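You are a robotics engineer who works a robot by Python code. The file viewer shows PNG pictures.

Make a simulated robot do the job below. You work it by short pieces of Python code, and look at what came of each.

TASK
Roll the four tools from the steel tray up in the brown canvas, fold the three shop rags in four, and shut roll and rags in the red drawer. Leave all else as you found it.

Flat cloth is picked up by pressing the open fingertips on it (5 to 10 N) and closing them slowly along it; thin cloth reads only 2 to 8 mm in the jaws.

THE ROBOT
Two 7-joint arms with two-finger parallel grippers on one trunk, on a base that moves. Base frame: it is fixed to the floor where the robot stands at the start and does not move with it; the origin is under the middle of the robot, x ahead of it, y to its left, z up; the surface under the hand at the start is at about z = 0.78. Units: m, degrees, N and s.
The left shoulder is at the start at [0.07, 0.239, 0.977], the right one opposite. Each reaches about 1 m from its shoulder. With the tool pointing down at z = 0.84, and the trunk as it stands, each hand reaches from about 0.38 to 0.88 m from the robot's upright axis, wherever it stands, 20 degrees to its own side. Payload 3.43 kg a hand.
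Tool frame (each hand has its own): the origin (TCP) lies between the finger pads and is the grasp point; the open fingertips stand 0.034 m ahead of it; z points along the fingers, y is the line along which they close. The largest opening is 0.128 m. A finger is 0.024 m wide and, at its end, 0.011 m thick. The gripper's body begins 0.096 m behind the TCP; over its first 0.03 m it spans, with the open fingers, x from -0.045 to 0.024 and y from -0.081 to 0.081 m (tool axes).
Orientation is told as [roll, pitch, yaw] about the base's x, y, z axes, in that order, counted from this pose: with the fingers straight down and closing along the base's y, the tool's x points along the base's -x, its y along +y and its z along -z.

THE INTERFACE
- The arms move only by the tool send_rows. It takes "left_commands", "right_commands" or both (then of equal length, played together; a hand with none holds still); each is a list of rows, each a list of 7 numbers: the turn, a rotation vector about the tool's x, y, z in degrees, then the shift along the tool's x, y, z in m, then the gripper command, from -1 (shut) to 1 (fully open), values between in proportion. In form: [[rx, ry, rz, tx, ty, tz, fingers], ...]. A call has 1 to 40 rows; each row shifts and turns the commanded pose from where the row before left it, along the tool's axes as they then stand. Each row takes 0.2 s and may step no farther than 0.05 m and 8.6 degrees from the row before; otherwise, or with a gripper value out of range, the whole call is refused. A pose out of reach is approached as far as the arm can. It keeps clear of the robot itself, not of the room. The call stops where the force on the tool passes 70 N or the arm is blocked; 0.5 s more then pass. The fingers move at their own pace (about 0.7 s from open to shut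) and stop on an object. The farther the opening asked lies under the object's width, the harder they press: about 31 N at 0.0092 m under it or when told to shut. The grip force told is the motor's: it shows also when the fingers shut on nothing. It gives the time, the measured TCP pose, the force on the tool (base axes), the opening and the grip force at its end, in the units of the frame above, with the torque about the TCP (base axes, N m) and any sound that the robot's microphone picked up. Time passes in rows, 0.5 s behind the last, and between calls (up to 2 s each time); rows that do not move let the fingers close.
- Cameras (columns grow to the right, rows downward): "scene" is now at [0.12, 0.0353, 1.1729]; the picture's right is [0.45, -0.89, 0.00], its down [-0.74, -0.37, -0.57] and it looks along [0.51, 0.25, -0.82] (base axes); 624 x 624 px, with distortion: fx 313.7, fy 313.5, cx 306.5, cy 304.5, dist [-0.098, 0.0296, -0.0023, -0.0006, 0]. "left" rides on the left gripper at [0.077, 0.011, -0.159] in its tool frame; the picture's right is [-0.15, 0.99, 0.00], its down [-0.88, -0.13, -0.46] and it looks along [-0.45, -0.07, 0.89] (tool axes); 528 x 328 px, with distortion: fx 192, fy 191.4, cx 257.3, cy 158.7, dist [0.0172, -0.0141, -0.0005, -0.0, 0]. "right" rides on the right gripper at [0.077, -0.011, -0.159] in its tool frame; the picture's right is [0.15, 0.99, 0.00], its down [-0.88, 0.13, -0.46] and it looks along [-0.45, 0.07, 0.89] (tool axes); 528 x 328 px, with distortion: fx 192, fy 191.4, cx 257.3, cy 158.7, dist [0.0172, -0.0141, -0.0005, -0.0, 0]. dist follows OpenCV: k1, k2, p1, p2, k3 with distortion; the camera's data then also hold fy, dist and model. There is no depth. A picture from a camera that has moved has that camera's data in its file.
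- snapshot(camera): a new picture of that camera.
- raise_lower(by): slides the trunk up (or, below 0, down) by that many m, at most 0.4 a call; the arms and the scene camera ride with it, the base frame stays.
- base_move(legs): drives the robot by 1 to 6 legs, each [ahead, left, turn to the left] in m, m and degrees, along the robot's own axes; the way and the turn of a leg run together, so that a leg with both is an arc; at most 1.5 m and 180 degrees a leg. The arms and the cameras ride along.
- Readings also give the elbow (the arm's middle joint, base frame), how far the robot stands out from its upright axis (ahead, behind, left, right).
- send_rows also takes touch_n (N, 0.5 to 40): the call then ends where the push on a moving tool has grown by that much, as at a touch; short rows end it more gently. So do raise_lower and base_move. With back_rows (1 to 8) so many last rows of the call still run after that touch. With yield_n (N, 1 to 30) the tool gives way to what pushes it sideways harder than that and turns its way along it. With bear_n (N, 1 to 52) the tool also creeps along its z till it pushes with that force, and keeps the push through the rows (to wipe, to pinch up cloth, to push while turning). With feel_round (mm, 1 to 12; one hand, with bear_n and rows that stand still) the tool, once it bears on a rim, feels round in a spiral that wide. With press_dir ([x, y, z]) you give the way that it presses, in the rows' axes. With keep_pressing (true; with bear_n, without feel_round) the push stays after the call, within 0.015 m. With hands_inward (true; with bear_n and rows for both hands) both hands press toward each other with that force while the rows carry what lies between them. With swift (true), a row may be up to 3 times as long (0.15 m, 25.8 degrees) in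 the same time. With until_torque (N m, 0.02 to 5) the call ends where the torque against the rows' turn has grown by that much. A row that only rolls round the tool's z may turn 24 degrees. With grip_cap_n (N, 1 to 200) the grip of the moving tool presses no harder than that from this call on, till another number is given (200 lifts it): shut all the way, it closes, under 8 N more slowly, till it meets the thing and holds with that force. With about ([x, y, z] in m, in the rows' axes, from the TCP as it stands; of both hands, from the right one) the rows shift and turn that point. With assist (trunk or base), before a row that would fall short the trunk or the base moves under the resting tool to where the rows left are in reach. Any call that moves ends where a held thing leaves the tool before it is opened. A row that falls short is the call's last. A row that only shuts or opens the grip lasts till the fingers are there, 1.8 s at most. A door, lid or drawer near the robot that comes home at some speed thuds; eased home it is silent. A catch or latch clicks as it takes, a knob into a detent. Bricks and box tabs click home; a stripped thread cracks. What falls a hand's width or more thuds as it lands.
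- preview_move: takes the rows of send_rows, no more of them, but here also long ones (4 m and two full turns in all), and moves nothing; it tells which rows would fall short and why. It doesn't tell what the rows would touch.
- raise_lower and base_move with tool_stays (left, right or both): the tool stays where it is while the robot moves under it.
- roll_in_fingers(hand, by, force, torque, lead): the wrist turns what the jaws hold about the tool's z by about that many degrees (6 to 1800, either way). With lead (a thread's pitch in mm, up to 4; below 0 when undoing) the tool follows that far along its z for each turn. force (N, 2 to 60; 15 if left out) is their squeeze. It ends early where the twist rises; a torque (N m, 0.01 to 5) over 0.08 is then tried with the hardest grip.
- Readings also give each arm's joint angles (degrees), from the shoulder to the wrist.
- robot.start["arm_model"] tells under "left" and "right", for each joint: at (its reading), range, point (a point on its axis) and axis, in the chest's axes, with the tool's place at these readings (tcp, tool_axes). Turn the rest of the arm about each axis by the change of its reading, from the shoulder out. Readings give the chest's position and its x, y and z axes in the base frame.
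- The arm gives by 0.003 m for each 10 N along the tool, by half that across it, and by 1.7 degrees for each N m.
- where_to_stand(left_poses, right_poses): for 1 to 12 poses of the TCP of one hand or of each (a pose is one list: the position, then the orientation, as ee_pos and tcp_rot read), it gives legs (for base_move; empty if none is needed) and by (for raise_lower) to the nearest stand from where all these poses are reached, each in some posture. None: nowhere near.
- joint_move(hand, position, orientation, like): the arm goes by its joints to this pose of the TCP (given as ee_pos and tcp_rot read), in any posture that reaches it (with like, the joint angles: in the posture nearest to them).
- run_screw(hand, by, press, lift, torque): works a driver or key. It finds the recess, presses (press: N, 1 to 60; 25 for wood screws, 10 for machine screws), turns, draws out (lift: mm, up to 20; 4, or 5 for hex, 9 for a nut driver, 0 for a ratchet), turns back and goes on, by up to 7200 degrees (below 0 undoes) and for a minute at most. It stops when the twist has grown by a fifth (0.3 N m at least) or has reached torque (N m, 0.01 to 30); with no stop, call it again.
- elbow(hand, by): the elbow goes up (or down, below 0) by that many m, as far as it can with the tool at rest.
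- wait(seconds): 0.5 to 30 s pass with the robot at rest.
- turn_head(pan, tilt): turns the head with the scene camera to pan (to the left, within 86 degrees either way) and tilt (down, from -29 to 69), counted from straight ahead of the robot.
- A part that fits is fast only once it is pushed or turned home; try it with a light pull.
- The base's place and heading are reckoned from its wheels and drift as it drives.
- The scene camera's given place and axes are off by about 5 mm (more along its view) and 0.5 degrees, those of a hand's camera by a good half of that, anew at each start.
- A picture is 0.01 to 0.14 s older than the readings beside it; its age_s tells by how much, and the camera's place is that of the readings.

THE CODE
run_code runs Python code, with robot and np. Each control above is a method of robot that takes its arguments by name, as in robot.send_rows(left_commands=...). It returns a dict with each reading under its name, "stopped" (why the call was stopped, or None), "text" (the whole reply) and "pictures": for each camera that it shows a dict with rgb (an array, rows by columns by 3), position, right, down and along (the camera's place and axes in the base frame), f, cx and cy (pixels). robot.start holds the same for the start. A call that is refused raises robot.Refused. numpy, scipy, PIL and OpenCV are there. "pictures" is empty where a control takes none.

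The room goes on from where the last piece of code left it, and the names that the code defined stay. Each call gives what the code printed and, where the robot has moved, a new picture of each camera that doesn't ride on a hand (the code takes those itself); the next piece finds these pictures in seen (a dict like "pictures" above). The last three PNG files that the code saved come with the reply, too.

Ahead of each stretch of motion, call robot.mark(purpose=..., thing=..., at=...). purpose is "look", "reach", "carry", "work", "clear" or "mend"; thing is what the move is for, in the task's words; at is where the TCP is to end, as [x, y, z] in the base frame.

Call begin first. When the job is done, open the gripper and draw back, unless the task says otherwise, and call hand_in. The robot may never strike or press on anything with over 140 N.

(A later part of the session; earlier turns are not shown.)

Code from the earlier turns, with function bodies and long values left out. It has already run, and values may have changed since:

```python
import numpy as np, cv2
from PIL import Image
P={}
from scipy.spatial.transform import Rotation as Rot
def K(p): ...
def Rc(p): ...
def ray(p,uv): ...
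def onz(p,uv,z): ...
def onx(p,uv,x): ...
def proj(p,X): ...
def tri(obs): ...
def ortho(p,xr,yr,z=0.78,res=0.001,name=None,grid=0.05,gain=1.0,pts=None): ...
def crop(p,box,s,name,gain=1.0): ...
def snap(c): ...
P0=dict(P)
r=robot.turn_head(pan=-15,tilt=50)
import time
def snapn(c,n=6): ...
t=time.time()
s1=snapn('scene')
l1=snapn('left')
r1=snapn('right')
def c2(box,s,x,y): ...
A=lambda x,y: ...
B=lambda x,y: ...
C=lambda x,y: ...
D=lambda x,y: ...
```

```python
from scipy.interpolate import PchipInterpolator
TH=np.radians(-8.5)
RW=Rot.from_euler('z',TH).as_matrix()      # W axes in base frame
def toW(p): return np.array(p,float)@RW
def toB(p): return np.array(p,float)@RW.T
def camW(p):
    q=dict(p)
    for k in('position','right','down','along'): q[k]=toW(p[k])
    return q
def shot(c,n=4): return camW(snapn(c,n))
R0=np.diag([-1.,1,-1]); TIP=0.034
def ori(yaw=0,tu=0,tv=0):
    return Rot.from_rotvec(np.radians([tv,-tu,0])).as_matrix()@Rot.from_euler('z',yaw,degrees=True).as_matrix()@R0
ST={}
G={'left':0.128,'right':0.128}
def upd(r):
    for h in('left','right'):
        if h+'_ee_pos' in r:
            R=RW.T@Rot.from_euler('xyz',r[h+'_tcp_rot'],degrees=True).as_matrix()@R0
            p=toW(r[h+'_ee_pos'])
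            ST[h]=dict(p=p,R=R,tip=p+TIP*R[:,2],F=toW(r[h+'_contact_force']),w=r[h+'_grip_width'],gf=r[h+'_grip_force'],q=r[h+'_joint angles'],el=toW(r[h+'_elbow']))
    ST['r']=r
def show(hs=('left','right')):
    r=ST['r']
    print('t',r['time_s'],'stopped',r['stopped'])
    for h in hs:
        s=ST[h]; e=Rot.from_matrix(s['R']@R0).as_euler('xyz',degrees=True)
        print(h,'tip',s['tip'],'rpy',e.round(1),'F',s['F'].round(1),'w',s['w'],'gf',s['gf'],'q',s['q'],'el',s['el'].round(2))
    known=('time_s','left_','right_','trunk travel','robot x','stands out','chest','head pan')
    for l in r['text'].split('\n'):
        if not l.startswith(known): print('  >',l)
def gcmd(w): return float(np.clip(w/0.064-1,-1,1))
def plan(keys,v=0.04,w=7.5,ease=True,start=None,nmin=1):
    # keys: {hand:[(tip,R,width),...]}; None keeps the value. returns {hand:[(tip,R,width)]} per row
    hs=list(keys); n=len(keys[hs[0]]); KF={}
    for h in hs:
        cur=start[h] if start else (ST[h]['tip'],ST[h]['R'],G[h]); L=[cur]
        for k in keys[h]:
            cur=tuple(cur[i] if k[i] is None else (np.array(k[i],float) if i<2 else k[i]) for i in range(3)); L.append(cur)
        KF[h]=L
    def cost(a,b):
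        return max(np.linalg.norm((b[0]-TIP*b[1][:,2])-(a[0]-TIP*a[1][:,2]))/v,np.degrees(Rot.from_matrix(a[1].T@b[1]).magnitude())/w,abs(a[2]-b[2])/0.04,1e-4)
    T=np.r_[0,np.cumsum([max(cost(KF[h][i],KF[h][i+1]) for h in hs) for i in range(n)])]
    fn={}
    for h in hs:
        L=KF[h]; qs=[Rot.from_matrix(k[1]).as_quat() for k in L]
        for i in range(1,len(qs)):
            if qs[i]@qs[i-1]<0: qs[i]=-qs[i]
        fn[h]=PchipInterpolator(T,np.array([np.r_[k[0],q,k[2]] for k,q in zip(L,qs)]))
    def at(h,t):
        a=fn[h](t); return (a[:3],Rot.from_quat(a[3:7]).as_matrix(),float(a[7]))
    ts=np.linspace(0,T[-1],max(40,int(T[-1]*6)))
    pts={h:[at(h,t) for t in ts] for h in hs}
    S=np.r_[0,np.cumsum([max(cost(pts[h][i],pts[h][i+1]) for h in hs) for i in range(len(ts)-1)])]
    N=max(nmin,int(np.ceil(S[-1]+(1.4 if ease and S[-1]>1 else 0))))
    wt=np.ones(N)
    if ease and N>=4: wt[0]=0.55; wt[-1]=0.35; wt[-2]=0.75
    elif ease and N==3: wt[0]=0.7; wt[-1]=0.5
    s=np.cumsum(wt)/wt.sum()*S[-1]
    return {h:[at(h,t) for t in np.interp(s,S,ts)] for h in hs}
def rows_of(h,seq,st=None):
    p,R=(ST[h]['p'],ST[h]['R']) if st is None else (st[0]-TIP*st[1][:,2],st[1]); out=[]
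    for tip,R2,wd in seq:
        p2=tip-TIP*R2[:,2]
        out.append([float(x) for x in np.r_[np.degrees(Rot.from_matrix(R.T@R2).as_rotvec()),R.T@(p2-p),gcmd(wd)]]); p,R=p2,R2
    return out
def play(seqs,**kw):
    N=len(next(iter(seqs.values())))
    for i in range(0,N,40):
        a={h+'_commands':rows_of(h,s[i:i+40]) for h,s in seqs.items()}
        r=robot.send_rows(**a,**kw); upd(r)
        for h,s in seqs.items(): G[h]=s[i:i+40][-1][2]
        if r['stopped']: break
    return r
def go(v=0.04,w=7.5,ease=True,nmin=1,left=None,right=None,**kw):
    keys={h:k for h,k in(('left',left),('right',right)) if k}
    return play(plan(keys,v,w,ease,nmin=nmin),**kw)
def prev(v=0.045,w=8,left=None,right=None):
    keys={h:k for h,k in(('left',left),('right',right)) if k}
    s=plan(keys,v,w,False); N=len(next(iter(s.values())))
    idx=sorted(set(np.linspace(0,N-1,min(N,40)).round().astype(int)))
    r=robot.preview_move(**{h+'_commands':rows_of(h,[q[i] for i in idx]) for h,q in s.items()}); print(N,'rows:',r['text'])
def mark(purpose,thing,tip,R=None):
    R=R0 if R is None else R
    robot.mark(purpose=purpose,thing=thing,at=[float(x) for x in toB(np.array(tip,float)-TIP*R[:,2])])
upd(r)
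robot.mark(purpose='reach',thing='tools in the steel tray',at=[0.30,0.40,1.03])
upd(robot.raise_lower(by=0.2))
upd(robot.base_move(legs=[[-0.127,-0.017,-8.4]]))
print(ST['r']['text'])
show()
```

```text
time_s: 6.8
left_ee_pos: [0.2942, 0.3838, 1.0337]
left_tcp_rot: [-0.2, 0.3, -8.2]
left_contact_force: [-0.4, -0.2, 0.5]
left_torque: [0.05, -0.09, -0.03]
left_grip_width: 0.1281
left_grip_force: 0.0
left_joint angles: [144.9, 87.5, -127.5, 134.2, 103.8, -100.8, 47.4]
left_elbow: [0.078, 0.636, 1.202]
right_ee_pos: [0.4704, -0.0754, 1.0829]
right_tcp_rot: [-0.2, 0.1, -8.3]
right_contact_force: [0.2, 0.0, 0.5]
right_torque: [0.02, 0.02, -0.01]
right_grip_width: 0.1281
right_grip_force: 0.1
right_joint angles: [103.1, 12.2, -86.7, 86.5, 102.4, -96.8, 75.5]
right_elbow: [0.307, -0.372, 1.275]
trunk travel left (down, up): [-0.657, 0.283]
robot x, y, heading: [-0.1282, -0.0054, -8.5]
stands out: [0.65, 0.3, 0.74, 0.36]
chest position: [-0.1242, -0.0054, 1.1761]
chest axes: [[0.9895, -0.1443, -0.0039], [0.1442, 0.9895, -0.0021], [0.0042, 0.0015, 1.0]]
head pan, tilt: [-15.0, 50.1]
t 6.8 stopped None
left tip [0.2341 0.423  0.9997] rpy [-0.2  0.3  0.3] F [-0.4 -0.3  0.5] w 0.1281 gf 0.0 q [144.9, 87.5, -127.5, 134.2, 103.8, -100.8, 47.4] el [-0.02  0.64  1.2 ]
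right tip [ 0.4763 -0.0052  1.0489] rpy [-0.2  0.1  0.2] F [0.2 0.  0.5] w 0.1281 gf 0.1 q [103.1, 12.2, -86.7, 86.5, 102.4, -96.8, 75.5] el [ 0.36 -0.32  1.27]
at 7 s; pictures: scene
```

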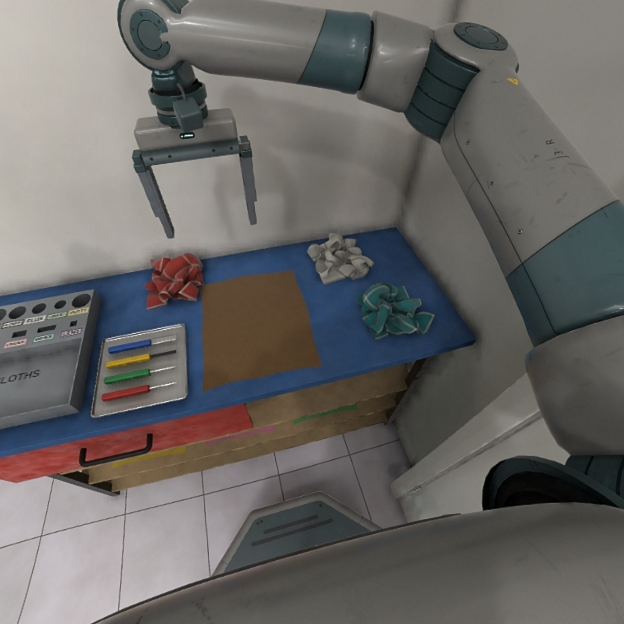

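```python
s2=shot('scene');l2=shot('left');r2=shot('right')
print('bench right',onz(s2,[(397,228),(476,341)],0.78))
print('floor/wall right',onz(s2,[(398,428),(410,465),(392,485),(398,497),(404,520)],0.0))
print('canvas',onz(s2,[(204,389),(320,366),(293,271),(202,282)],0.781))
crop(l2,(0,0,528,328),2,'a.png');crop(r2,(0,0,528,328),2,'b.png')
ortho(r2,(0.2,0.75),(-0.6,0.45),name='c.png')
```

```text
bench right [[ 0.7187 -0.5311  0.78  ]
 [ 0.2786 -0.5267  0.78  ]]
floor/wall right [[ 0.3276 -0.549   0.    ]
 [ 0.1713 -0.5331  0.    ]
 [ 0.122  -0.4307  0.    ]
 [ 0.0752 -0.4361  0.    ]
 [-0.0042 -0.4258  0.    ]]
canvas [[ 0.3204  0.089   0.781 ]
 [ 0.3127 -0.1565  0.781 ]
 [ 0.6099 -0.1672  0.781 ]
 [ 0.6314  0.0769  0.781 ]]
at 7 s; pictures: a.png, b.png, c.png
```

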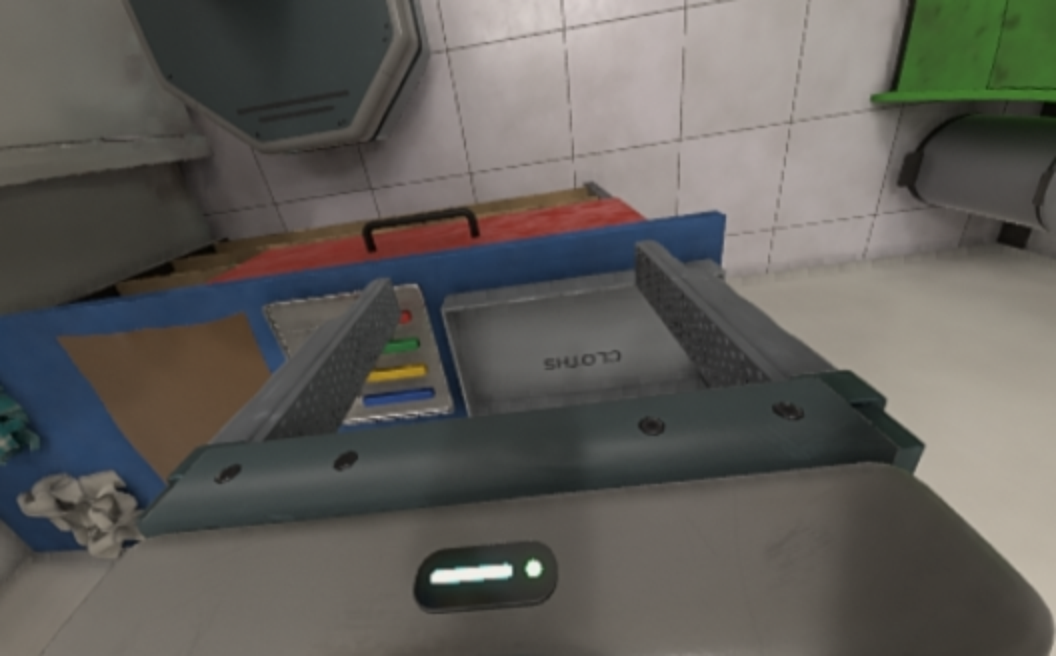

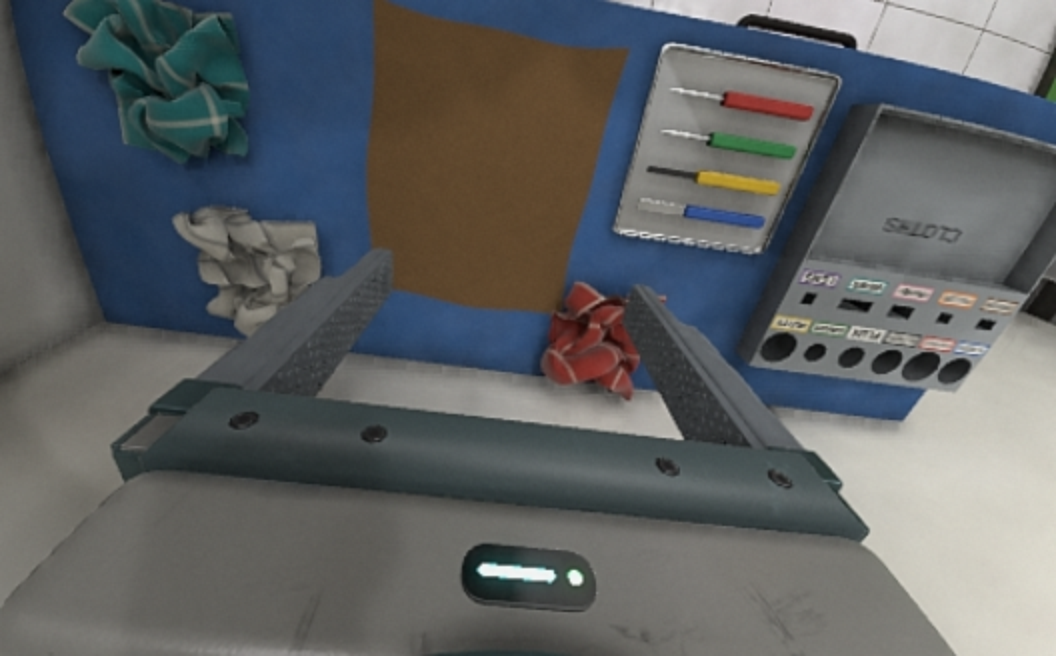

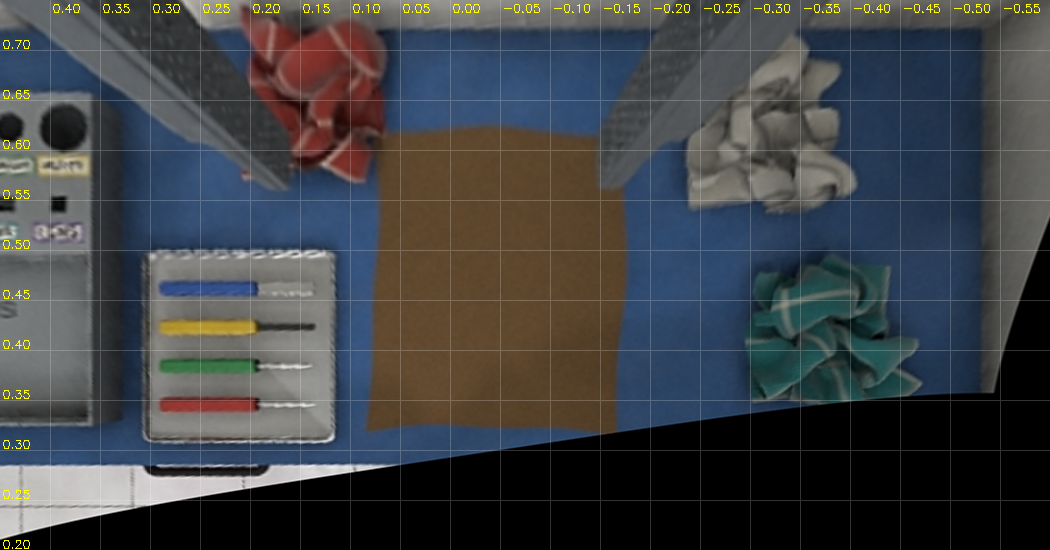

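```python
robot.mark(purpose='look',thing='side wall near the right elbow',at=ST['r']['right_ee_pos'])
upd(robot.turn_head(pan=-60,tilt=35))
s3=shot('scene')
crop(s3,(0,0,624,624),2,'a.png')
print(s3['position'])
prev(right=[([0.33,-0.16,0.80],ori(90),None)])
```

```text
[-0.0259 -0.102   1.4021]
12 rows: every row is in reach
at 8 s; pictures: scene, a.png
```

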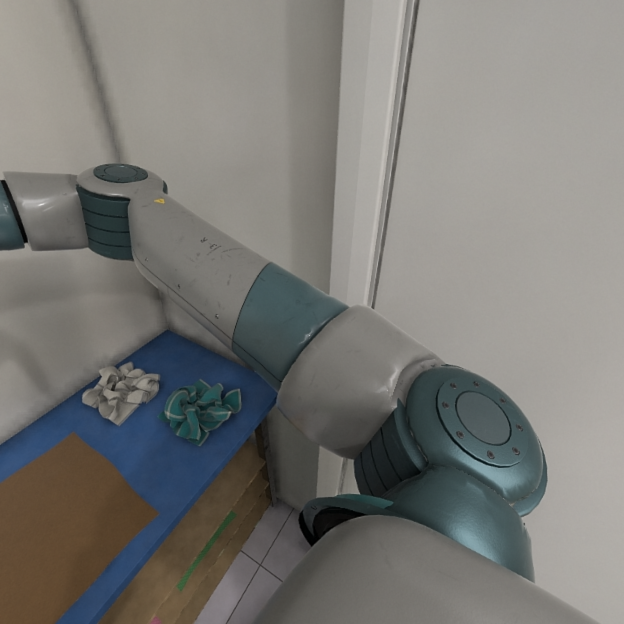

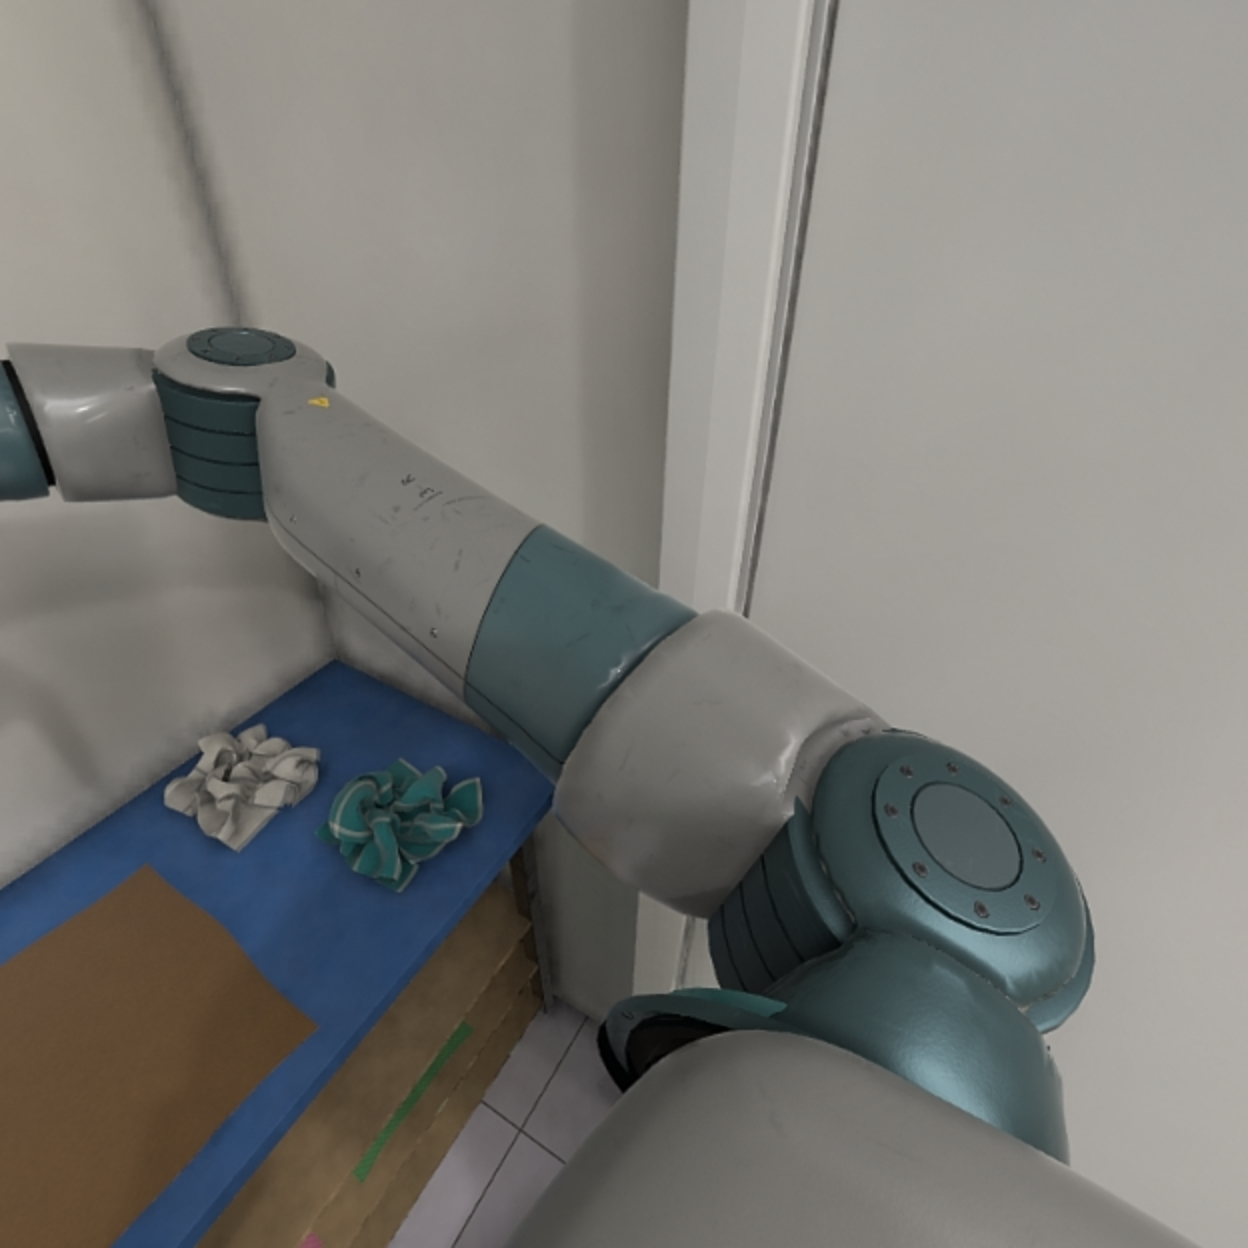

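```python
print('frame edge 1',onz(s2,[(392,485)],0.0), ray(s3,[D(688,5),D(662,580),D(634,980)]))
print('frame edge 2',ray(s3,[D(744,5),D(697,600)]),'3',ray(s3,[D(808,5),D(737,600)]),ray(s3,[D(832,5),D(746,610)]))
for uv in [D(688,5),D(744,5),D(808,5),D(832,5)]:
    d=ray(s3,uv)[0]; o=s3['position']; print([ (o+d*(v-o[1])/d[1])[:2].round(3) for v in(-0.43,-0.46,-0.5,-0.54)])
for uv in [(392,485),(515,375)]:
    d=ray(s2,uv)[0]; o=s2['position']; print('s2',[ (o+d*(v-o[1])/d[1]).round(3) for v in(-0.43,-0.46,-0.5,-0.54)])
for uv in [D(208,139),D(0,147),D(210,157),D(0,186),D(172,165)]:
    d=ray(l2,uv)[0]; o=l2['position']; print('l2',[ (o+d*(v-o[1])/d[1]).round(3) for v in(-0.43,-0.46,-0.5,-0.54)])
AM=robot.start['arm_model']
def fk(h,q,chest):
    m=AM[h]; R=np.eye(3); t=np.zeros(3); pts=[]; ax=[]
    for i in range(7):
        p=R@np.array(m['point'][i])+t; a=R@np.array(m['axis'][i]); a/=np.linalg.norm(a); pts.append(p); ax.append(a)
        Ri=Rot.from_rotvec(a*np.radians(q[i]-m['at'][i])).as_matrix(); R=Ri@R; t=Ri@(t-p)+p
    cp,cR=chest
    TR=Rot.from_matrix(np.array(m['tool_axes']).T).as_matrix()
    return cR@(R@np.array(m['tcp'])+t)+cp, cR@R@TR, np.array(pts)@cR.T+cp, np.array(ax)@cR.T
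def chest_now():
    r=ST['r']; return toW(r['chest position']),RW.T@np.array(r['chest axes']).T
for h in('left','right'):
    p,R,pts,ax=fk(h,ST[h]['q'],chest_now()); print(p,ST[h]['p'],pts[3],ST[h]['el'],np.linalg.norm(pts[3]-pts[1]),np.linalg.norm(pts[5]-pts[3]))
def ik(h,q,tip,R,chest,it=30):
    q=np.array(q,float); p2=np.array(tip)-TIP*R[:,2]; rg=np.array(AM[h]['range'])
    for i in range(it):
        p,Rq,pts,ax=fk(h,q,chest); e=np.r_[p2-p,0.3*Rot.from_matrix(R@Rq.T).as_rotvec()]
        if np.linalg.norm(e)<1e-4: break
        J=np.r_[np.cross(ax,p-pts).T,0.3*ax.T]
        dq=J.T@np.linalg.solve(J@J.T+1e-4*np.eye(6),e*min(1,0.03/np.linalg.norm(e)))
        q=np.clip(q+np.degrees(dq),rg[:,0]+1,rg[:,1]-1)
    return q,np.linalg.norm(e),pts
print(chest_now())
```

```text
frame edge 1 [ 0.122  -0.4307  0.    ] [[ 0.4176 -0.8889  0.1883]
 [ 0.357  -0.7676 -0.5322]
 [ 0.1728 -0.3604 -0.9167]]
frame edge 2 [[ 0.3572 -0.915   0.1877]
 [ 0.2981 -0.7763 -0.5554]] 3 [[ 0.2878 -0.9394  0.1863]
 [ 0.2406 -0.8002 -0.5494]] [[ 0.2618 -0.9471  0.1856]
 [ 0.2231 -0.7974 -0.5607]]
[array([ 0.128, -0.43 ]), array([ 0.142, -0.46 ]), array([ 0.161, -0.5  ]), array([ 0.18, -0.54])]
[array([ 0.102, -0.43 ]), array([ 0.114, -0.46 ]), array([ 0.129, -0.5  ]), array([ 0.145, -0.54 ])]
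[array([ 0.075, -0.43 ]), array([ 0.084, -0.46 ]), array([ 0.096, -0.5  ]), array([ 0.108, -0.54 ])]
[array([ 0.065, -0.43 ]), array([ 0.073, -0.46 ]), array([ 0.084, -0.5  ]), array([ 0.095, -0.54 ])]
s2 [array([ 0.122, -0.43 ,  0.002]), array([ 0.131, -0.46 , -0.104]), array([ 0.143, -0.5  , -0.247]), array([ 0.155, -0.54 , -0.389])]
s2 [array([ 0.133, -0.43 ,  0.932]), array([ 0.143, -0.46 ,  0.897]), array([ 0.156, -0.5  ,  0.851]), array([ 0.17 , -0.54 ,  0.805])]
l2 [array([ 0.075, -0.43 ,  0.001]), array([ 0.072, -0.46 , -0.041]), array([ 0.068, -0.5  , -0.096]), array([ 0.064, -0.54 , -0.151])]
l2 [array([ 0.061, -0.43 ,  0.504]), array([ 0.058, -0.46 ,  0.48 ]), array([ 0.054, -0.5  ,  0.449]), array([ 0.049, -0.54 ,  0.417])]
l2 [array([ 0.12 , -0.43 ,  0.024]), array([ 0.119, -0.46 , -0.016]), array([ 0.117, -0.5  , -0.07 ]), array([ 0.116, -0.54 , -0.124])]
l2 [array([ 0.121, -0.43 ,  0.538]), array([ 0.12 , -0.46 ,  0.516]), array([ 0.118, -0.5  ,  0.485]), array([ 0.116, -0.54 ,  0.455])]
l2 [array([ 0.128, -0.43 ,  0.165]), array([ 0.127, -0.46 ,  0.129]), array([ 0.126, -0.5  ,  0.082]), array([ 0.124, -0.54 ,  0.034])]
[0.2311 0.4212 1.0368] [0.2337 0.4229 1.0343] [-0.0164  0.6408  1.2016] [-0.0169  0.6405  1.202 ] 0.4296273073427651 0.3381478213820629
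[ 0.4729 -0.0074  1.086 ] [ 0.4757 -0.0054  1.0835] [ 0.3591 -0.3222  1.2755] [ 0.3586 -0.3225  1.275 ] 0.42967751115855257 0.33821412423956426
(array([-0.1226, -0.024 ,  1.1761]), array([[ 1.    , -0.0035,  0.0034],
       [ 0.0035,  1.    ,  0.0018],
       [-0.0034, -0.0018,  1.    ]]))
at 8 s; pictures: none, as the robot has not moved
```

```python
def clear(pts):
    P_=np.r_[np.linspace(pts[1],pts[3],12),np.linspace(pts[3],pts[5],10)]
    d1=np.hypot(np.maximum(P_[:,0]-0.13,0),np.maximum(P_[:,1]+0.425,0))-np.where((P_[:,0]<0.13)&(P_[:,1]<-0.425),np.minimum(0.13-P_[:,0],-0.425-P_[:,1]),0)
    return min(d1.min(),(P_[:,1]+0.54).min(),(0.725-P_[:,0]).min())-0.06
def simpath(h,q,chest,poses):
    p,R,_,_=fk(h,q,chest); st={h:(p+TIP*R[:,2],R,0.1)}; out=[]
    for tip,R2 in poses:
        seq=plan({h:[(tip,R2,0.1)]},start=st,ease=False)[h]; cm=9
        for a,b,_ in seq:
            q,e,pts=ik(h,q,a,b,chest); cm=min(cm,clear(pts))
        st={h:(np.array(tip),R2,0.1)}; out.append((tip,round(cm,3),round(e,3),pts[3].round(2),q.round()))
    return out
posesR=[([0.33,-0.12,0.78],ori(90)),([0.6,-0.15,0.78],ori(90)),([0.35,-0.29,0.78],ori(45,0,-15)),([0.45,-0.19,1.12],ori(45,20)),([0.33,-0.19,0.78],ori(90)),([0.55,-0.24,0.78],ori(45))]
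posesL=[([0.36,0.24,0.78],ori(-90)),([0.38,0.0,0.8],ori(-90)),([0.62,0.05,0.78],ori(-90)),([0.62,-0.1,0.78],ori(-45)),([0.35,-0.1,0.78],ori(-45)),([0.45,0.1,1.12],ori(-45,20))]
for (u,v,hd,z) in [(-0.125,0.12,0,1.176),(-0.125,0.18,-10,1.176),(-0.11,0.2,-20,1.176),(-0.11,0.14,-10,1.25)]:
    ch=(np.array([u,v,z]),Rot.from_euler('z',hd,degrees=True).as_matrix()); print('---',u,v,hd,z)
    for o in simpath('right',ST['right']['q'],ch,posesR): print('R',*o)
    for o in simpath('left',ST['left']['q'],ch,posesL): print('L',*o)
```

```text
--- -0.125 0.12 0 1.176
R [0.33, -0.12, 0.78] 0.007 0.0 [ 0.23 -0.44  1.12] [  80.   51. -101.  127.   74.  -79.  -12.]
R [0.6, -0.15, 0.78] 0.016 0.0 [ 0.32 -0.32  1.12] [ 82.  32. -96.  69.  88. -78. -53.]
R [0.35, -0.29, 0.78] -0.055 0.0 [ 0.17 -0.49  1.14] [  82.   62. -104.  121.   69.  -88.   17.]
R [0.45, -0.19, 1.12] -0.058 0.0 [ 0.19 -0.46  1.27] [110.  57. -83. 116.  93. -96.  15.]
R [0.33, -0.19, 0.78] -0.056 0.0 [ 0.17 -0.48  1.13] [  80.   61. -101.  126.   75.  -78.  -23.]
R [0.55, -0.24, 0.78] -0.04 0.0 [ 0.26 -0.4   1.12] [ 81.  45. -95.  80.  86. -78. -10.]
L [0.36, 0.24, 0.78] 0.305 0.0 [0.33 0.52 1.24] [ 101.   26. -127.  119.   83.  -57.    1.]
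L [0.38, 0.0, 0.8] 0.285 0.0 [0.37 0.3  1.22] [  97.   -3. -116.   93.   96.  -63.    4.]
L [0.62, 0.05, 0.78] 0.045 0.0 [0.35 0.24 1.13] [  85.  -12. -112.   31.  106.  -75.  -49.]
L [0.62, -0.1, 0.78] 0.035 0.162 [0.32 0.17 1.09] [  81.  -18. -109.   18.  104.  -79.   -4.]
L [0.35, -0.1, 0.78] 0.041 0.0 [0.35 0.22 1.17] [  90.  -15. -111.   81.   94.  -69.   50.]
L [0.45, 0.1, 1.12] 0.307 0.0 [0.3  0.43 1.4 ] [122.  14. -98. 104. 100. -82.  43.]
--- -0.125 0.18 -10 1.176
R [0.33, -0.12, 0.78] -0.023 0.0 [ 0.16 -0.4   1.12] [ 81.  46. -99. 119.  77. -79. -25.]
R [0.6, -0.15, 0.78] -0.004 0.0 [ 0.28 -0.25  1.11] [ 82.  19. -95.  52.  88. -79. -67.]
R [0.35, -0.29, 0.78] -0.075 0.0 [ 0.11 -0.44  1.14] [  83.   54. -103.  111.   70.  -86.    5.]
R [0.45, -0.19, 1.12] -0.079 0.0 [ 0.13 -0.42  1.27] [108.  49. -83. 107.  92. -93.   3.]
R [0.33, -0.19, 0.78] -0.08 0.0 [ 0.11 -0.44  1.13] [ 81.  54. -99. 116.  78. -78. -36.]
R [0.55, -0.24, 0.78] -0.059 0.0 [ 0.23 -0.33  1.12] [ 81.  33. -94.  64.  87. -79. -23.]
L [0.36, 0.24, 0.78] 0.274 0.0 [0.39 0.52 1.24] [ 102.   29. -128.  123.   81.  -57.   13.]
L [0.38, 0.0, 0.8] 0.257 0.0 [0.4  0.3  1.22] [  97.    0. -117.   93.   97.  -63.   10.]
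L [0.62, 0.05, 0.78] 0.045 0.0 [0.39 0.28 1.14] [  87.   -2. -113.   41.  106.  -73.  -39.]
L [0.62, -0.1, 0.78] 0.045 0.106 [0.32 0.15 1.08] [  83.  -13. -113.   28.  111.  -77.    2.]
L [0.35, -0.1, 0.78] 0.067 1.151 [-0.02  0.21  0.79] [   6.  -22. -112.    3.  106. -114. -171.]
L [0.45, 0.1, 1.12] 0.271 0.709 [0.38 0.42 1.33] [ 110.   17.  -86.  106.   91.  -98. -171.]
--- -0.11 0.2 -20 1.176
R [0.33, -0.12, 0.78] -0.021 0.0 [ 0.13 -0.39  1.12] [ 81.  36. -99. 113.  78. -80. -31.]
R [0.6, -0.15, 0.78] -0.004 0.0 [ 0.27 -0.19  1.11] [ 81.   4. -94.  37.  89. -80. -77.]
R [0.35, -0.29, 0.78] -0.051 0.0 [ 0.09 -0.42  1.14] [  84.   43. -103.  104.   70.  -85.   -0.]
R [0.45, -0.19, 1.12] -0.055 0.0 [ 0.1  -0.39  1.28] [107.  39. -83. 100.  92. -90.  -2.]
R [0.33, -0.19, 0.78] -0.056 0.0 [ 0.09 -0.42  1.12] [ 81.  43. -99. 110.  79. -79. -41.]
R [0.55, -0.24, 0.78] -0.038 0.0 [ 0.22 -0.29  1.11] [ 81.  19. -94.  52.  87. -80. -31.]
L [0.36, 0.24, 0.78] 0.22 0.0 [0.45 0.51 1.24] [ 103.   38. -132.  131.   75.  -58.   24.]
L [0.38, 0.0, 0.8] 0.206 0.0 [0.45 0.29 1.23] [  99.    9. -119.  101.   94.  -61.   19.]
L [0.62, 0.05, 0.78] 0.045 0.0 [0.46 0.32 1.17] [  91.   13. -116.   61.  104.  -68.  -25.]
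L [0.62, -0.1, 0.78] 0.045 0.011 [0.36 0.13 1.11] [  79.  -21. -115.    3.  112.  -80.   -6.]
L [0.35, -0.1, 0.78] 0.105 0.521 [0.4  0.19 1.23] [ 100.   -6. -127.  102.   75.  -53. -171.]
L [0.45, 0.1, 1.12] 0.22 0.664 [0.44 0.41 1.31] [ 108.   25.  -82.  113.   92. -104. -171.]
--- -0.11 0.14 -10 1.25
R [0.33, -0.12, 0.78] 0.001 0.0 [ 0.2  -0.41  1.16] [  76.   40. -106.  117.   68.  -73.  -18.]
R [0.6, -0.15, 0.78] 0.015 0.0 [ 0.3  -0.27  1.15] [  77.   16. -100.   53.   88.  -72.  -63.]
R [0.35, -0.29, 0.78] -0.057 0.0 [ 0.15 -0.46  1.18] [  79.   49. -109.  110.   64.  -80.   14.]
R [0.45, -0.19, 1.12] -0.064 0.0 [ 0.15 -0.46  1.33] [104.  49. -89. 116.  87. -86.  13.]
R [0.33, -0.19, 0.78] -0.066 0.0 [ 0.16 -0.45  1.17] [  78.   48. -108.  116.   70.  -70.  -27.]
R [0.55, -0.24, 0.78] -0.039 0.0 [ 0.25 -0.36  1.16] [ 77.  30. -99.  66.  86. -71. -18.]
L [0.36, 0.24, 0.78] 0.261 0.0 [0.4  0.5  1.26] [  95.   32. -134.  123.   68.  -53.   16.]
L [0.38, 0.0, 0.8] 0.239 0.0 [0.42 0.29 1.25] [  91.    3. -121.   98.   87.  -59.   14.]
L [0.62, 0.05, 0.78] 0.045 0.0 [0.41 0.28 1.18] [  83.    3. -116.   48.  103.  -66.  -36.]
L [0.62, -0.1, 0.78] 0.045 0.072 [0.32 0.11 1.12] [  77.  -14. -115.   26.  107.  -70.    2.]
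L [0.35, -0.1, 0.78] 0.083 1.02 [0.07 0.16 0.88] [  17.  -22. -104.    3.  116. -114. -171.]
L [0.45, 0.1, 1.12] 0.266 0.678 [0.38 0.42 1.44] [ 118.   21. -105.  117.   92.  -80. -171.]
at 8 s; pictures: none, as the robot has not moved
```

```python
def swivel(h,q,chest,dz,n=200):
    q=np.array(q,float); p0,R0_,pts,_=fk(h,q,chest); z0=pts[3,2]; rg=np.array(AM[h]['range'])
    for i in range(n):
        p,R,pts,ax=fk(h,q,chest); J=np.r_[np.cross(ax,p-pts).T,0.3*ax.T]; nv=np.linalg.svd(J)[2][-1]
        de=sum(nv[j]*np.cross(ax[j],pts[3]-pts[j])[2] for j in range(3))
        if abs(pts[3,2]-z0)>=abs(dz) or abs(de)<0.01: break
        q2=q+nv*np.sign(de*dz)*1.5
        if (q2<rg[:,0]+5).any() or (q2>rg[:,1]-5).any(): break
        q,e,_=ik(h,q2,p0+TIP*R0_[:,2],R0_,chest)
    return q
posesR=[([0.33,-0.12,0.78],ori(90)),([0.6,-0.15,0.78],ori(90)),([0.35,-0.29,0.78],ori(45,0,-15)),([0.45,-0.19,1.12],ori(45,40)),([0.33,-0.19,0.78],ori(90)),([0.55,-0.24,0.78],ori(45)),([0.66,-0.1,0.78],ori(45,20))]
for (u,v,hd,z) in [(-0.125,0.10,0,1.176),(-0.125,0.10,0,1.28),(-0.125,0.05,0,1.28),(-0.125,0.05,0,1.36)]:
    ch=(np.array([u,v,z]),Rot.from_euler('z',hd,degrees=True).as_matrix()); print('---',u,v,hd,z)
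    for o,(tip,R) in zip(simpath('right',ST['right']['q'],ch,posesR),posesR):
        s=''
        for dz in(-1,1):
            q=swivel('right',o[4],ch,dz); pts=fk('right',q,ch)[2]; s+=' | %.3f %s %s'%(clear(pts),pts[3].round(2),q.round())
        print(tip,o[2],s)
```

```text
--- -0.125 0.1 0 1.176
[0.33, -0.12, 0.78] 0.0  | -0.006 [ 0.19 -0.41  0.95] [  44.   42.  -55.  127.   64. -109.  -20.] | 0.078 [ 0.29 -0.37  1.27] [ 109.   34. -141.  127.   79.  -49.   -1.]
[0.6, -0.15, 0.78] 0.0  | 0.067 [ 0.29 -0.27  0.96] [  54.   19.  -35.   69.   41. -110.  -66.] | 0.067 [ 0.35 -0.28  1.24] [ 102.   21. -142.   69.  124.  -53.  -59.]
[0.35, -0.29, 0.78] 0.0  | -0.066 [ 0.14 -0.48  1.01] [  46.   57.  -56.  122.   59. -110.    9.] | -0.010 [ 0.22 -0.46  1.25] [ 110.   50. -141.  122.   75.  -67.   27.]
[0.45, -0.19, 1.12] 0.0  | -0.020 [ 0.22 -0.47  1.14] [  78.   53.  -45.  134.   69. -110.   20.] | -0.092 [ 0.1  -0.46  1.42] [ 153.   50. -141.  134.   77.  -57.   36.]
[0.33, -0.19, 0.78] 0.0  | -0.057 [ 0.14 -0.45  0.95] [  36.   49.  -42.  126.   64. -110.  -31.] | 0.007 [ 0.24 -0.44  1.26] [ 110.   47. -142.  126.   79.  -53.  -13.]
[0.55, -0.24, 0.78] 0.0  | 0.062 [ 0.24 -0.36  0.96] [  49.   33.  -36.   80.   50. -110.  -20.] | 0.083 [ 0.3  -0.36  1.24] [ 104.   34. -142.   80.  115.  -52.  -12.]
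[0.66, -0.1, 0.78] 0.0  | 0.100 [ 0.26 -0.13  0.89] [  43.   -1.   -7.   77.    2. -101.  -39.] | 0.100 [ 0.35 -0.25  1.24] [ 102.   18. -142.   77.   97.  -36.   14.]
--- -0.125 0.1 0 1.28
[0.33, -0.12, 0.78] 0.0  | 0.000 [ 0.12 -0.36  0.96] [  25.   34.  -41.  119.   45. -110.  -36.] | 0.092 [ 0.31 -0.36  1.3 ] [  96.   33. -141.  119.   67.  -46.    4.]
[0.6, -0.15, 0.78] 0.0  | 0.065 [ 0.27 -0.16  1.  ] [  45.    3.   -5.   60.    6. -104.  -88.] | 0.065 [ 0.36 -0.25  1.26] [  91.   17. -142.   60.  123.  -48.  -62.]
[0.35, -0.29, 0.78] 0.0  | -0.068 [ 0.09 -0.43  1.  ] [  24.   46.  -39.  114.   40. -110.   -3.] | 0.023 [ 0.26 -0.43  1.29] [  96.   46. -141.  114.   66.  -60.   32.]
[0.45, -0.19, 1.12] 0.0  | -0.028 [ 0.19 -0.46  1.13] [  54.   50.  -34.  139.   54. -109.   15.] | -0.068 [ 0.16 -0.51  1.32] [100.  63. -93. 139.  59. -81.  34.]
[0.33, -0.19, 0.78] 0.0  | -0.025 [ 0.07 -0.39  0.96] [  17.   38.  -29.  119.   45. -110.  -48.] | 0.034 [ 0.27 -0.42  1.29] [  96.   43. -142.  119.   67.  -47.   -8.]
[0.55, -0.24, 0.78] 0.0  | 0.115 [ 0.22 -0.21  0.96] [  37.    9.    2.   72.    6. -110.  -50.] | 0.107 [ 0.32 -0.34  1.28] [  93.   30. -142.   72.  113.  -45.  -14.]
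[0.66, -0.1, 0.78] 0.0  | 0.099 [ 0.24 -0.14  0.97] [ 39.  -0.  -7.  68.   2. -87. -39.] | 0.099 [ 0.36 -0.24  1.26] [  91.   16. -142.   68.   91.  -31.   16.]
--- -0.125 0.05 0 1.28
[0.33, -0.12, 0.78] 0.0  | -0.020 [ 0.14 -0.39  0.96] [  29.   31.  -49.  118.   44. -110.  -31.] | 0.089 [ 0.34 -0.35  1.3 ] [  96.   24. -142.  118.   68.  -45.   10.]
[0.6, -0.15, 0.78] 0.0  | 0.065 [ 0.27 -0.19  1.  ] [  45.   -0.   -7.   59.    5. -104.  -83.] | 0.065 [ 0.36 -0.27  1.26] [  90.   13. -141.   59.  123.  -48.  -57.]
[0.35, -0.29, 0.78] 0.0  | -0.079 [ 0.13 -0.47  1.01] [  31.   44.  -51.  115.   43. -110.    6.] | 0.021 [ 0.29 -0.44  1.28] [  95.   39. -141.  115.   68.  -60.   38.]
[0.45, -0.19, 1.12] 0.0  | -0.030 [ 0.23 -0.49  1.17] [  64.   47.  -48.  139.   53. -110.   25.] | -0.054 [ 0.21 -0.52  1.33] [101.  55. -94. 139.  58. -85.  42.]
[0.33, -0.19, 0.78] 0.0  | -0.058 [ 0.11 -0.42  0.96] [  23.   36.  -39.  119.   45. -110.  -40.] | 0.035 [ 0.3  -0.42  1.29] [  96.   36. -142.  119.   67.  -46.    0.]
[0.55, -0.24, 0.78] 0.0  | 0.113 [ 0.23 -0.26  0.97] [  38.   10.   -7.   74.   13. -110.  -40.] | 0.077 [ 0.33 -0.37  1.28] [  94.   27. -141.   74.  112.  -44.   -8.]
[0.66, -0.1, 0.78] 0.0  | 0.095 [ 0.24 -0.16  0.98] [ 40.  -3. -10.  66.   0. -86. -35.] | 0.095 [ 0.37 -0.25  1.27] [  91.   10. -142.   66.   92.  -32.   18.]
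--- -0.125 0.05 0 1.36
[0.33, -0.12, 0.78] 0.0  | 0.050 [ 0.06 -0.31  0.97] [  13.   19.  -32.  109.   24. -110.  -51.] | 0.092 [ 0.34 -0.34  1.31] [  86.   23. -142.  109.   63.  -44.   10.]
[0.6, -0.15, 0.78] 0.0  | 0.064 [ 0.27 -0.19  1.08] [ 44.   0.  -9.  47.   7. -91. -83.] | 0.064 [ 0.36 -0.25  1.27] [  81.   10. -141.   47.  126.  -47.  -63.]
[0.35, -0.29, 0.78] 0.0  | -0.030 [ 0.06 -0.39  1.  ] [  14.   31.  -30.  106.   21. -110.  -15.] | 0.032 [ 0.3  -0.43  1.31] [  85.   36. -141.  106.   62.  -56.   40.]
[0.45, -0.19, 1.12] 0.0  | -0.047 [ 0.22 -0.52  1.37] [  94.   54. -102.  140.   45.  -81.   47.] | -0.047 [ 0.22 -0.52  1.37] [  94.   54. -102.  140.   45.  -81.   47.]
[0.33, -0.19, 0.78] 0.0  | 0.030 [ 0.04 -0.33  0.97] [   9.   21.  -21.  110.   24. -110.  -62.] | 0.044 [ 0.31 -0.41  1.31] [  86.   33. -142.  110.   61.  -43.    2.]
[0.55, -0.24, 0.78] 0.0  | 0.111 [ 0.22 -0.23  1.03] [ 35.   5.  -1.  64.   5. -99. -46.] | 0.097 [ 0.34 -0.34  1.3 ] [  85.   22. -142.   64.  115.  -41.  -12.]
[0.66, -0.1, 0.78] 0.0  | 0.098 [ 0.24 -0.16  1.05] [ 39.  -3. -12.  54.   2. -73. -33.] | 0.098 [ 0.36 -0.22  1.27] [  81.    7. -142.   54.   95.  -29.   13.]
at 8 s; pictures: none, as the robot has not moved
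```

```python
robot.mark(purpose='reach',thing='tools in the steel tray',at=[0.32,0.49,1.11])
upd(robot.base_move(legs=[[0.01,0.114,0]]))
upd(robot.raise_lower(by=0.08))
upd(robot.turn_head(pan=-6,tilt=58))
show(); print(chest_now()[0], ST['r']['robot x, y, heading'])
s4=shot('scene');l4=shot('left');r4=shot('right')
ortho(s4,(0.2,0.75),(-0.6,0.45),name='a.png')
ortho(r4,(0.2,0.75),(-0.6,0.45),name='b.png')
```

```text
t 13.7 stopped None
left tip [0.2416 0.5375 1.0803] rpy [-0.1  0.2  0.4] F [ 0.3 -0.4  0. ] w 0.1281 gf 0.0 q [146.2, 87.4, -128.7, 134.3, 103.9, -100.8, 47.4] el [-0.01  0.75  1.28]
right tip [0.4851 0.11   1.1295] rpy [-0.1  0.1  0.4] F [-0.1  0.1  0. ] w 0.1281 gf 0.1 q [103.3, 12.2, -86.7, 86.5, 102.5, -96.8, 75.4] el [ 0.37 -0.21  1.36]
[-0.1133  0.0903  1.2553] [-0.101, 0.1029, -8.3]
at 14 s; pictures: scene, a.png, b.png
```

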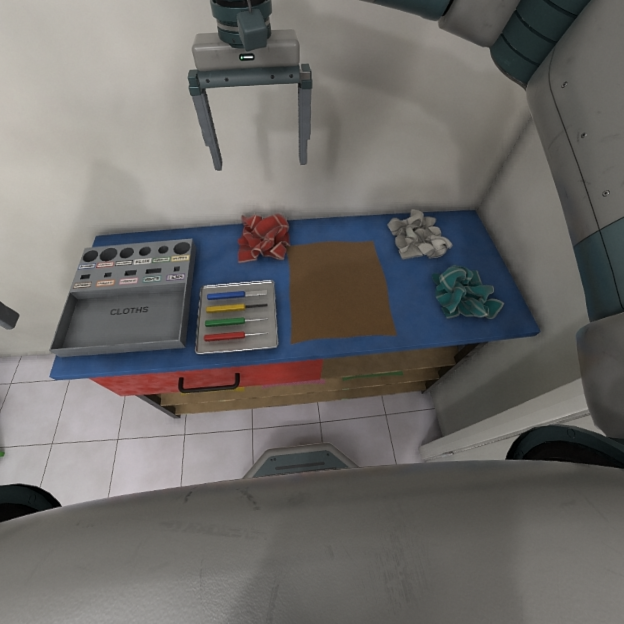

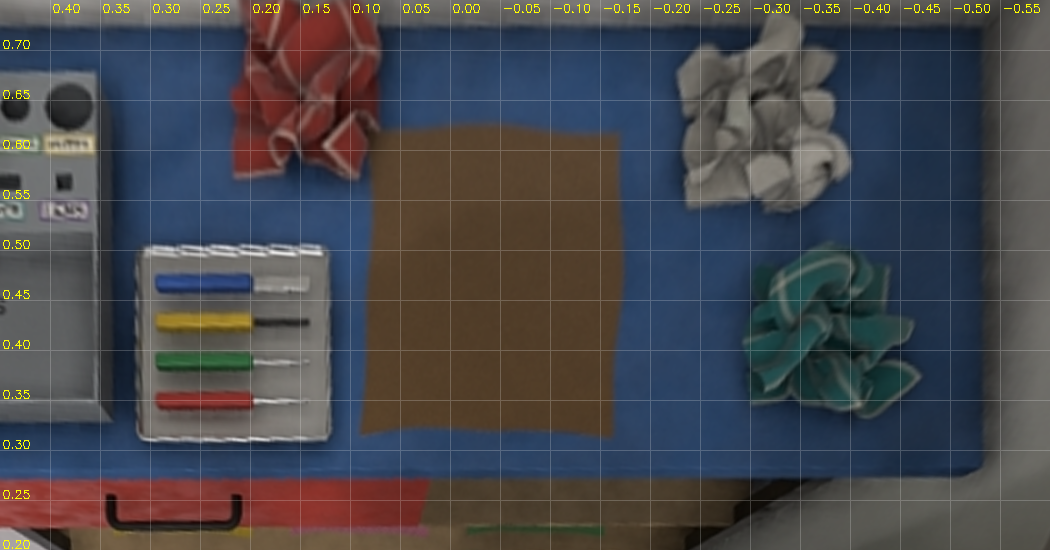

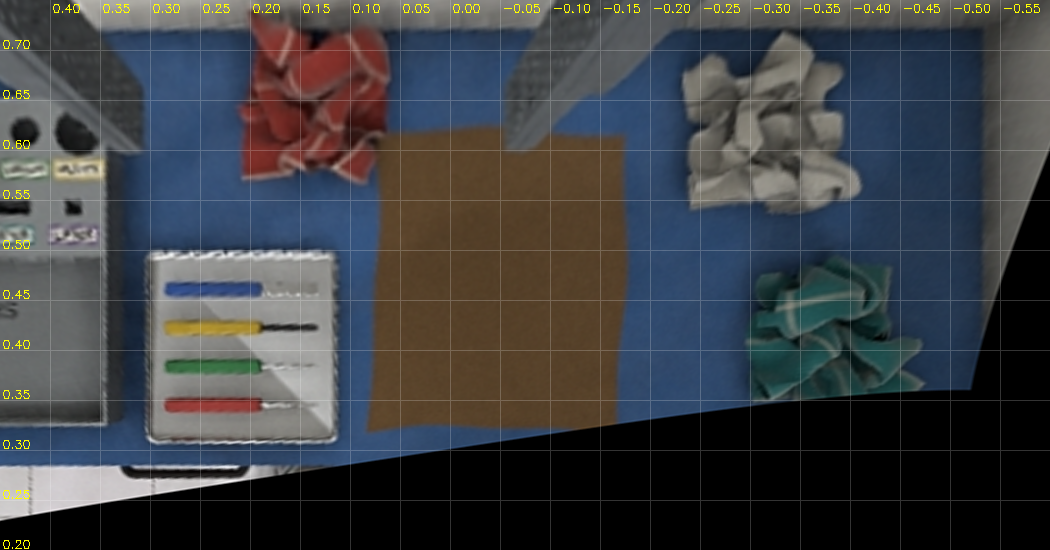

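```python
mark('reach','red and green tools',[0.363,0.235,0.787])
tgt=[([0.34,0.30,0.95],ori(-75),0.07),([0.363,0.235,0.85],ori(-90),0.065)]
prev(left=tgt)
go(left=tgt); show()
l5=shot('left'); s5=shot('scene')
crop(l5,(0,0,528,328),2.2,'a.png')
ortho(l5,(0.28,0.52),(0.08,0.36),z=0.797,res=0.0003,grid=0.02,name='b.png')
```

```text
13 rows: every row is in reach
t 18.0 stopped None
left tip [0.3618 0.2343 0.8515] rpy [  0.1  -0.2 -89.9] F [ 0.1 -0.6  0.2] w 0.0661 gf 0.1 q [97.4, 31.3, -123.0, 121.8, 79.1, -61.8, 1.2] el [0.33 0.53 1.29]
right tip [0.4851 0.1096 1.1296] rpy [-0.1  0.1  0.3] F [0.1 0.4 0.3] w 0.1281 gf 0.1 q [103.3, 12.1, -86.7, 86.8, 102.5, -96.8, 75.7] el [ 0.37 -0.21  1.36]
  > left joints allow a turn about the tool's z of: [170.0, -170.0]
at 18 s; pictures: scene, a.png, b.png
```

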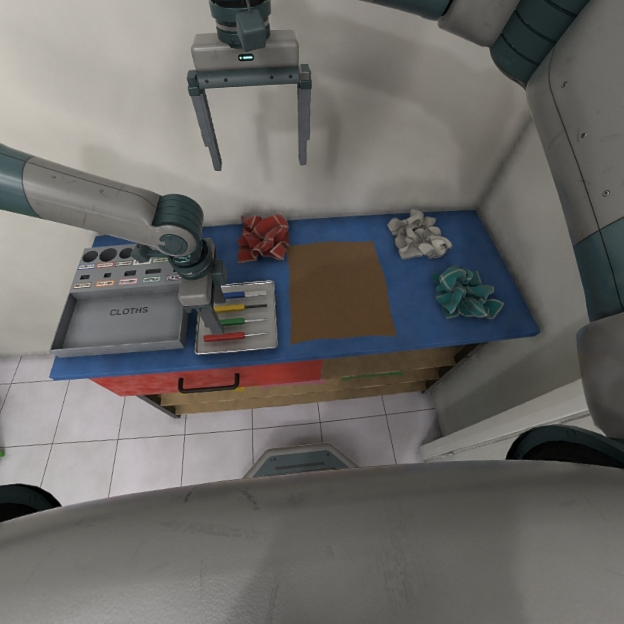

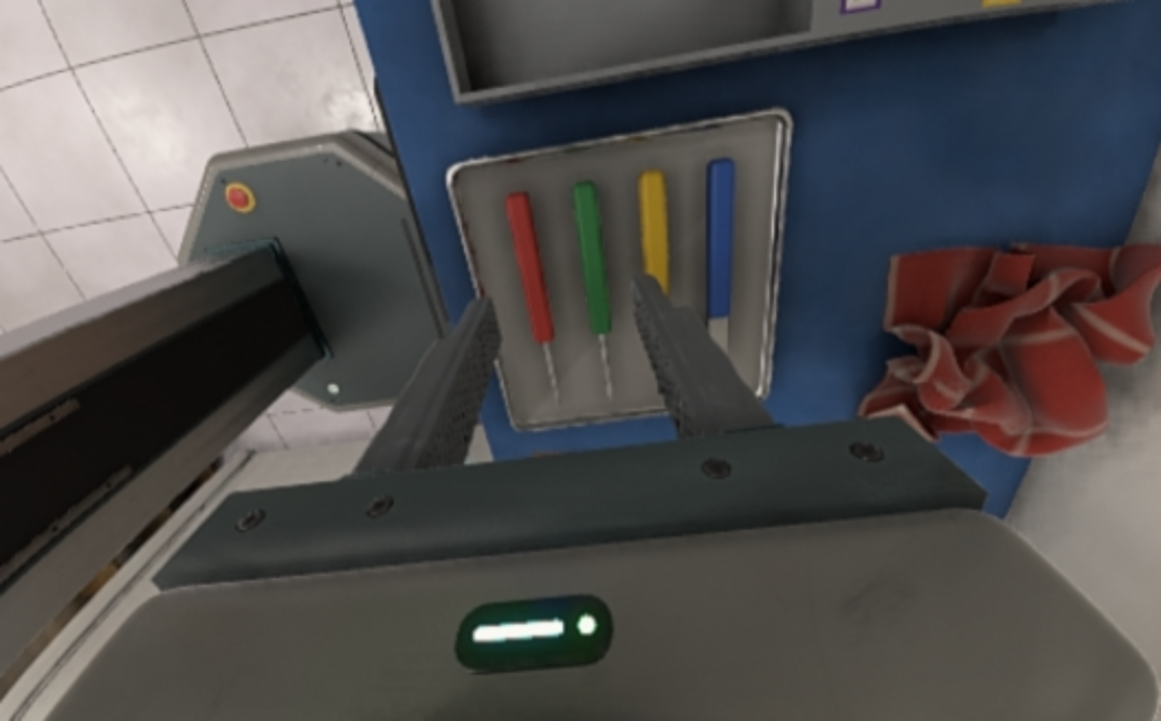

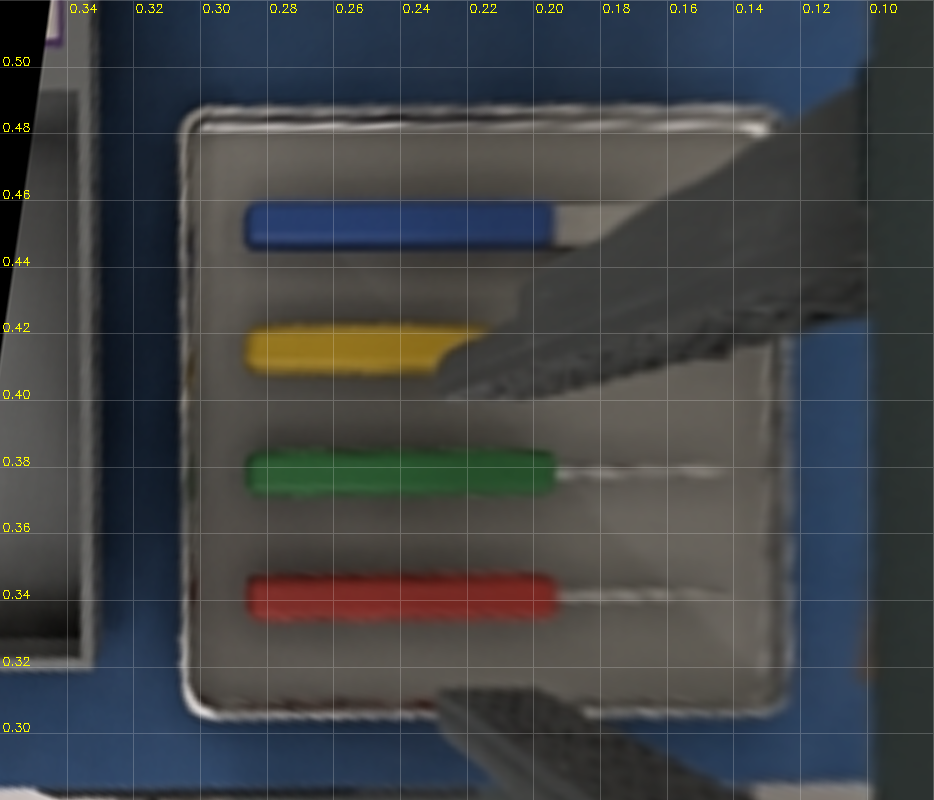

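```python
def fingerpts(s):
    return np.array([s['tip']+s['R']@np.array([x,sg*(s['w']/2+t),0]) for sg in(-1,1) for x,t in((0.012,0),(0.012,0.011),(-0.012,0.011),(-0.012,0))])
def overlay(p,box,sc,pts,name=None,gain=1.0):
    im=Image.fromarray(np.clip(p['rgb']*gain,0,255).astype(np.uint8)).crop(box); im=np.array(im.resize((int(im.width*sc),int(im.height*sc)),Image.BICUBIC))
    if pts is not None and len(pts):
        for u in proj(p,pts): cv2.circle(im,(int(round((u[0]-box[0]+0.5)*sc-0.5)),int(round((u[1]-box[1]+0.5)*sc-0.5))),2,(0,255,0),-1)
    if name: Image.fromarray(im).save(name)
    return im
r5=shot('right')
overlay(l5,(200,110,320,180),9,fingerpts(ST['left']),'a.png',1.6)
overlay(r5,(170,110,350,180),6,fingerpts(ST['right']),'b.png',1.4)
a=overlay(s5,(200,130,320,190),9,fingerpts(ST['right']),None,1.2); b=overlay(s5,(180,295,300,360),9,fingerpts(ST['left']),None,1.4)
Image.fromarray(np.vstack([a,b])).save('c.png')
E=lambda x,y:c2((0,0),2.2,x,y)
print('column',onz(l5,[E(277,245),E(325,355)],0.25),onz(l5,[E(277,245),E(325,355)],0.35))
for zz in(0.79,0.797):
    print(zz,onz(l5,[E(545,343),E(602,334)],zz))
```

```text
column [[-0.1882  0.2031  0.25  ]
 [-0.1945 -0.0315  0.25  ]] [[-0.1176  0.2168  0.35  ]
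 [-0.1231  0.0117  0.35  ]]
0.79 [[0.3401 0.1889 0.79  ]
 [0.3787 0.19   0.79  ]]
0.797 [[0.341  0.1923 0.797 ]
 [0.3786 0.1933 0.797 ]]
at 18 s; pictures: a.png, b.png, c.png
```

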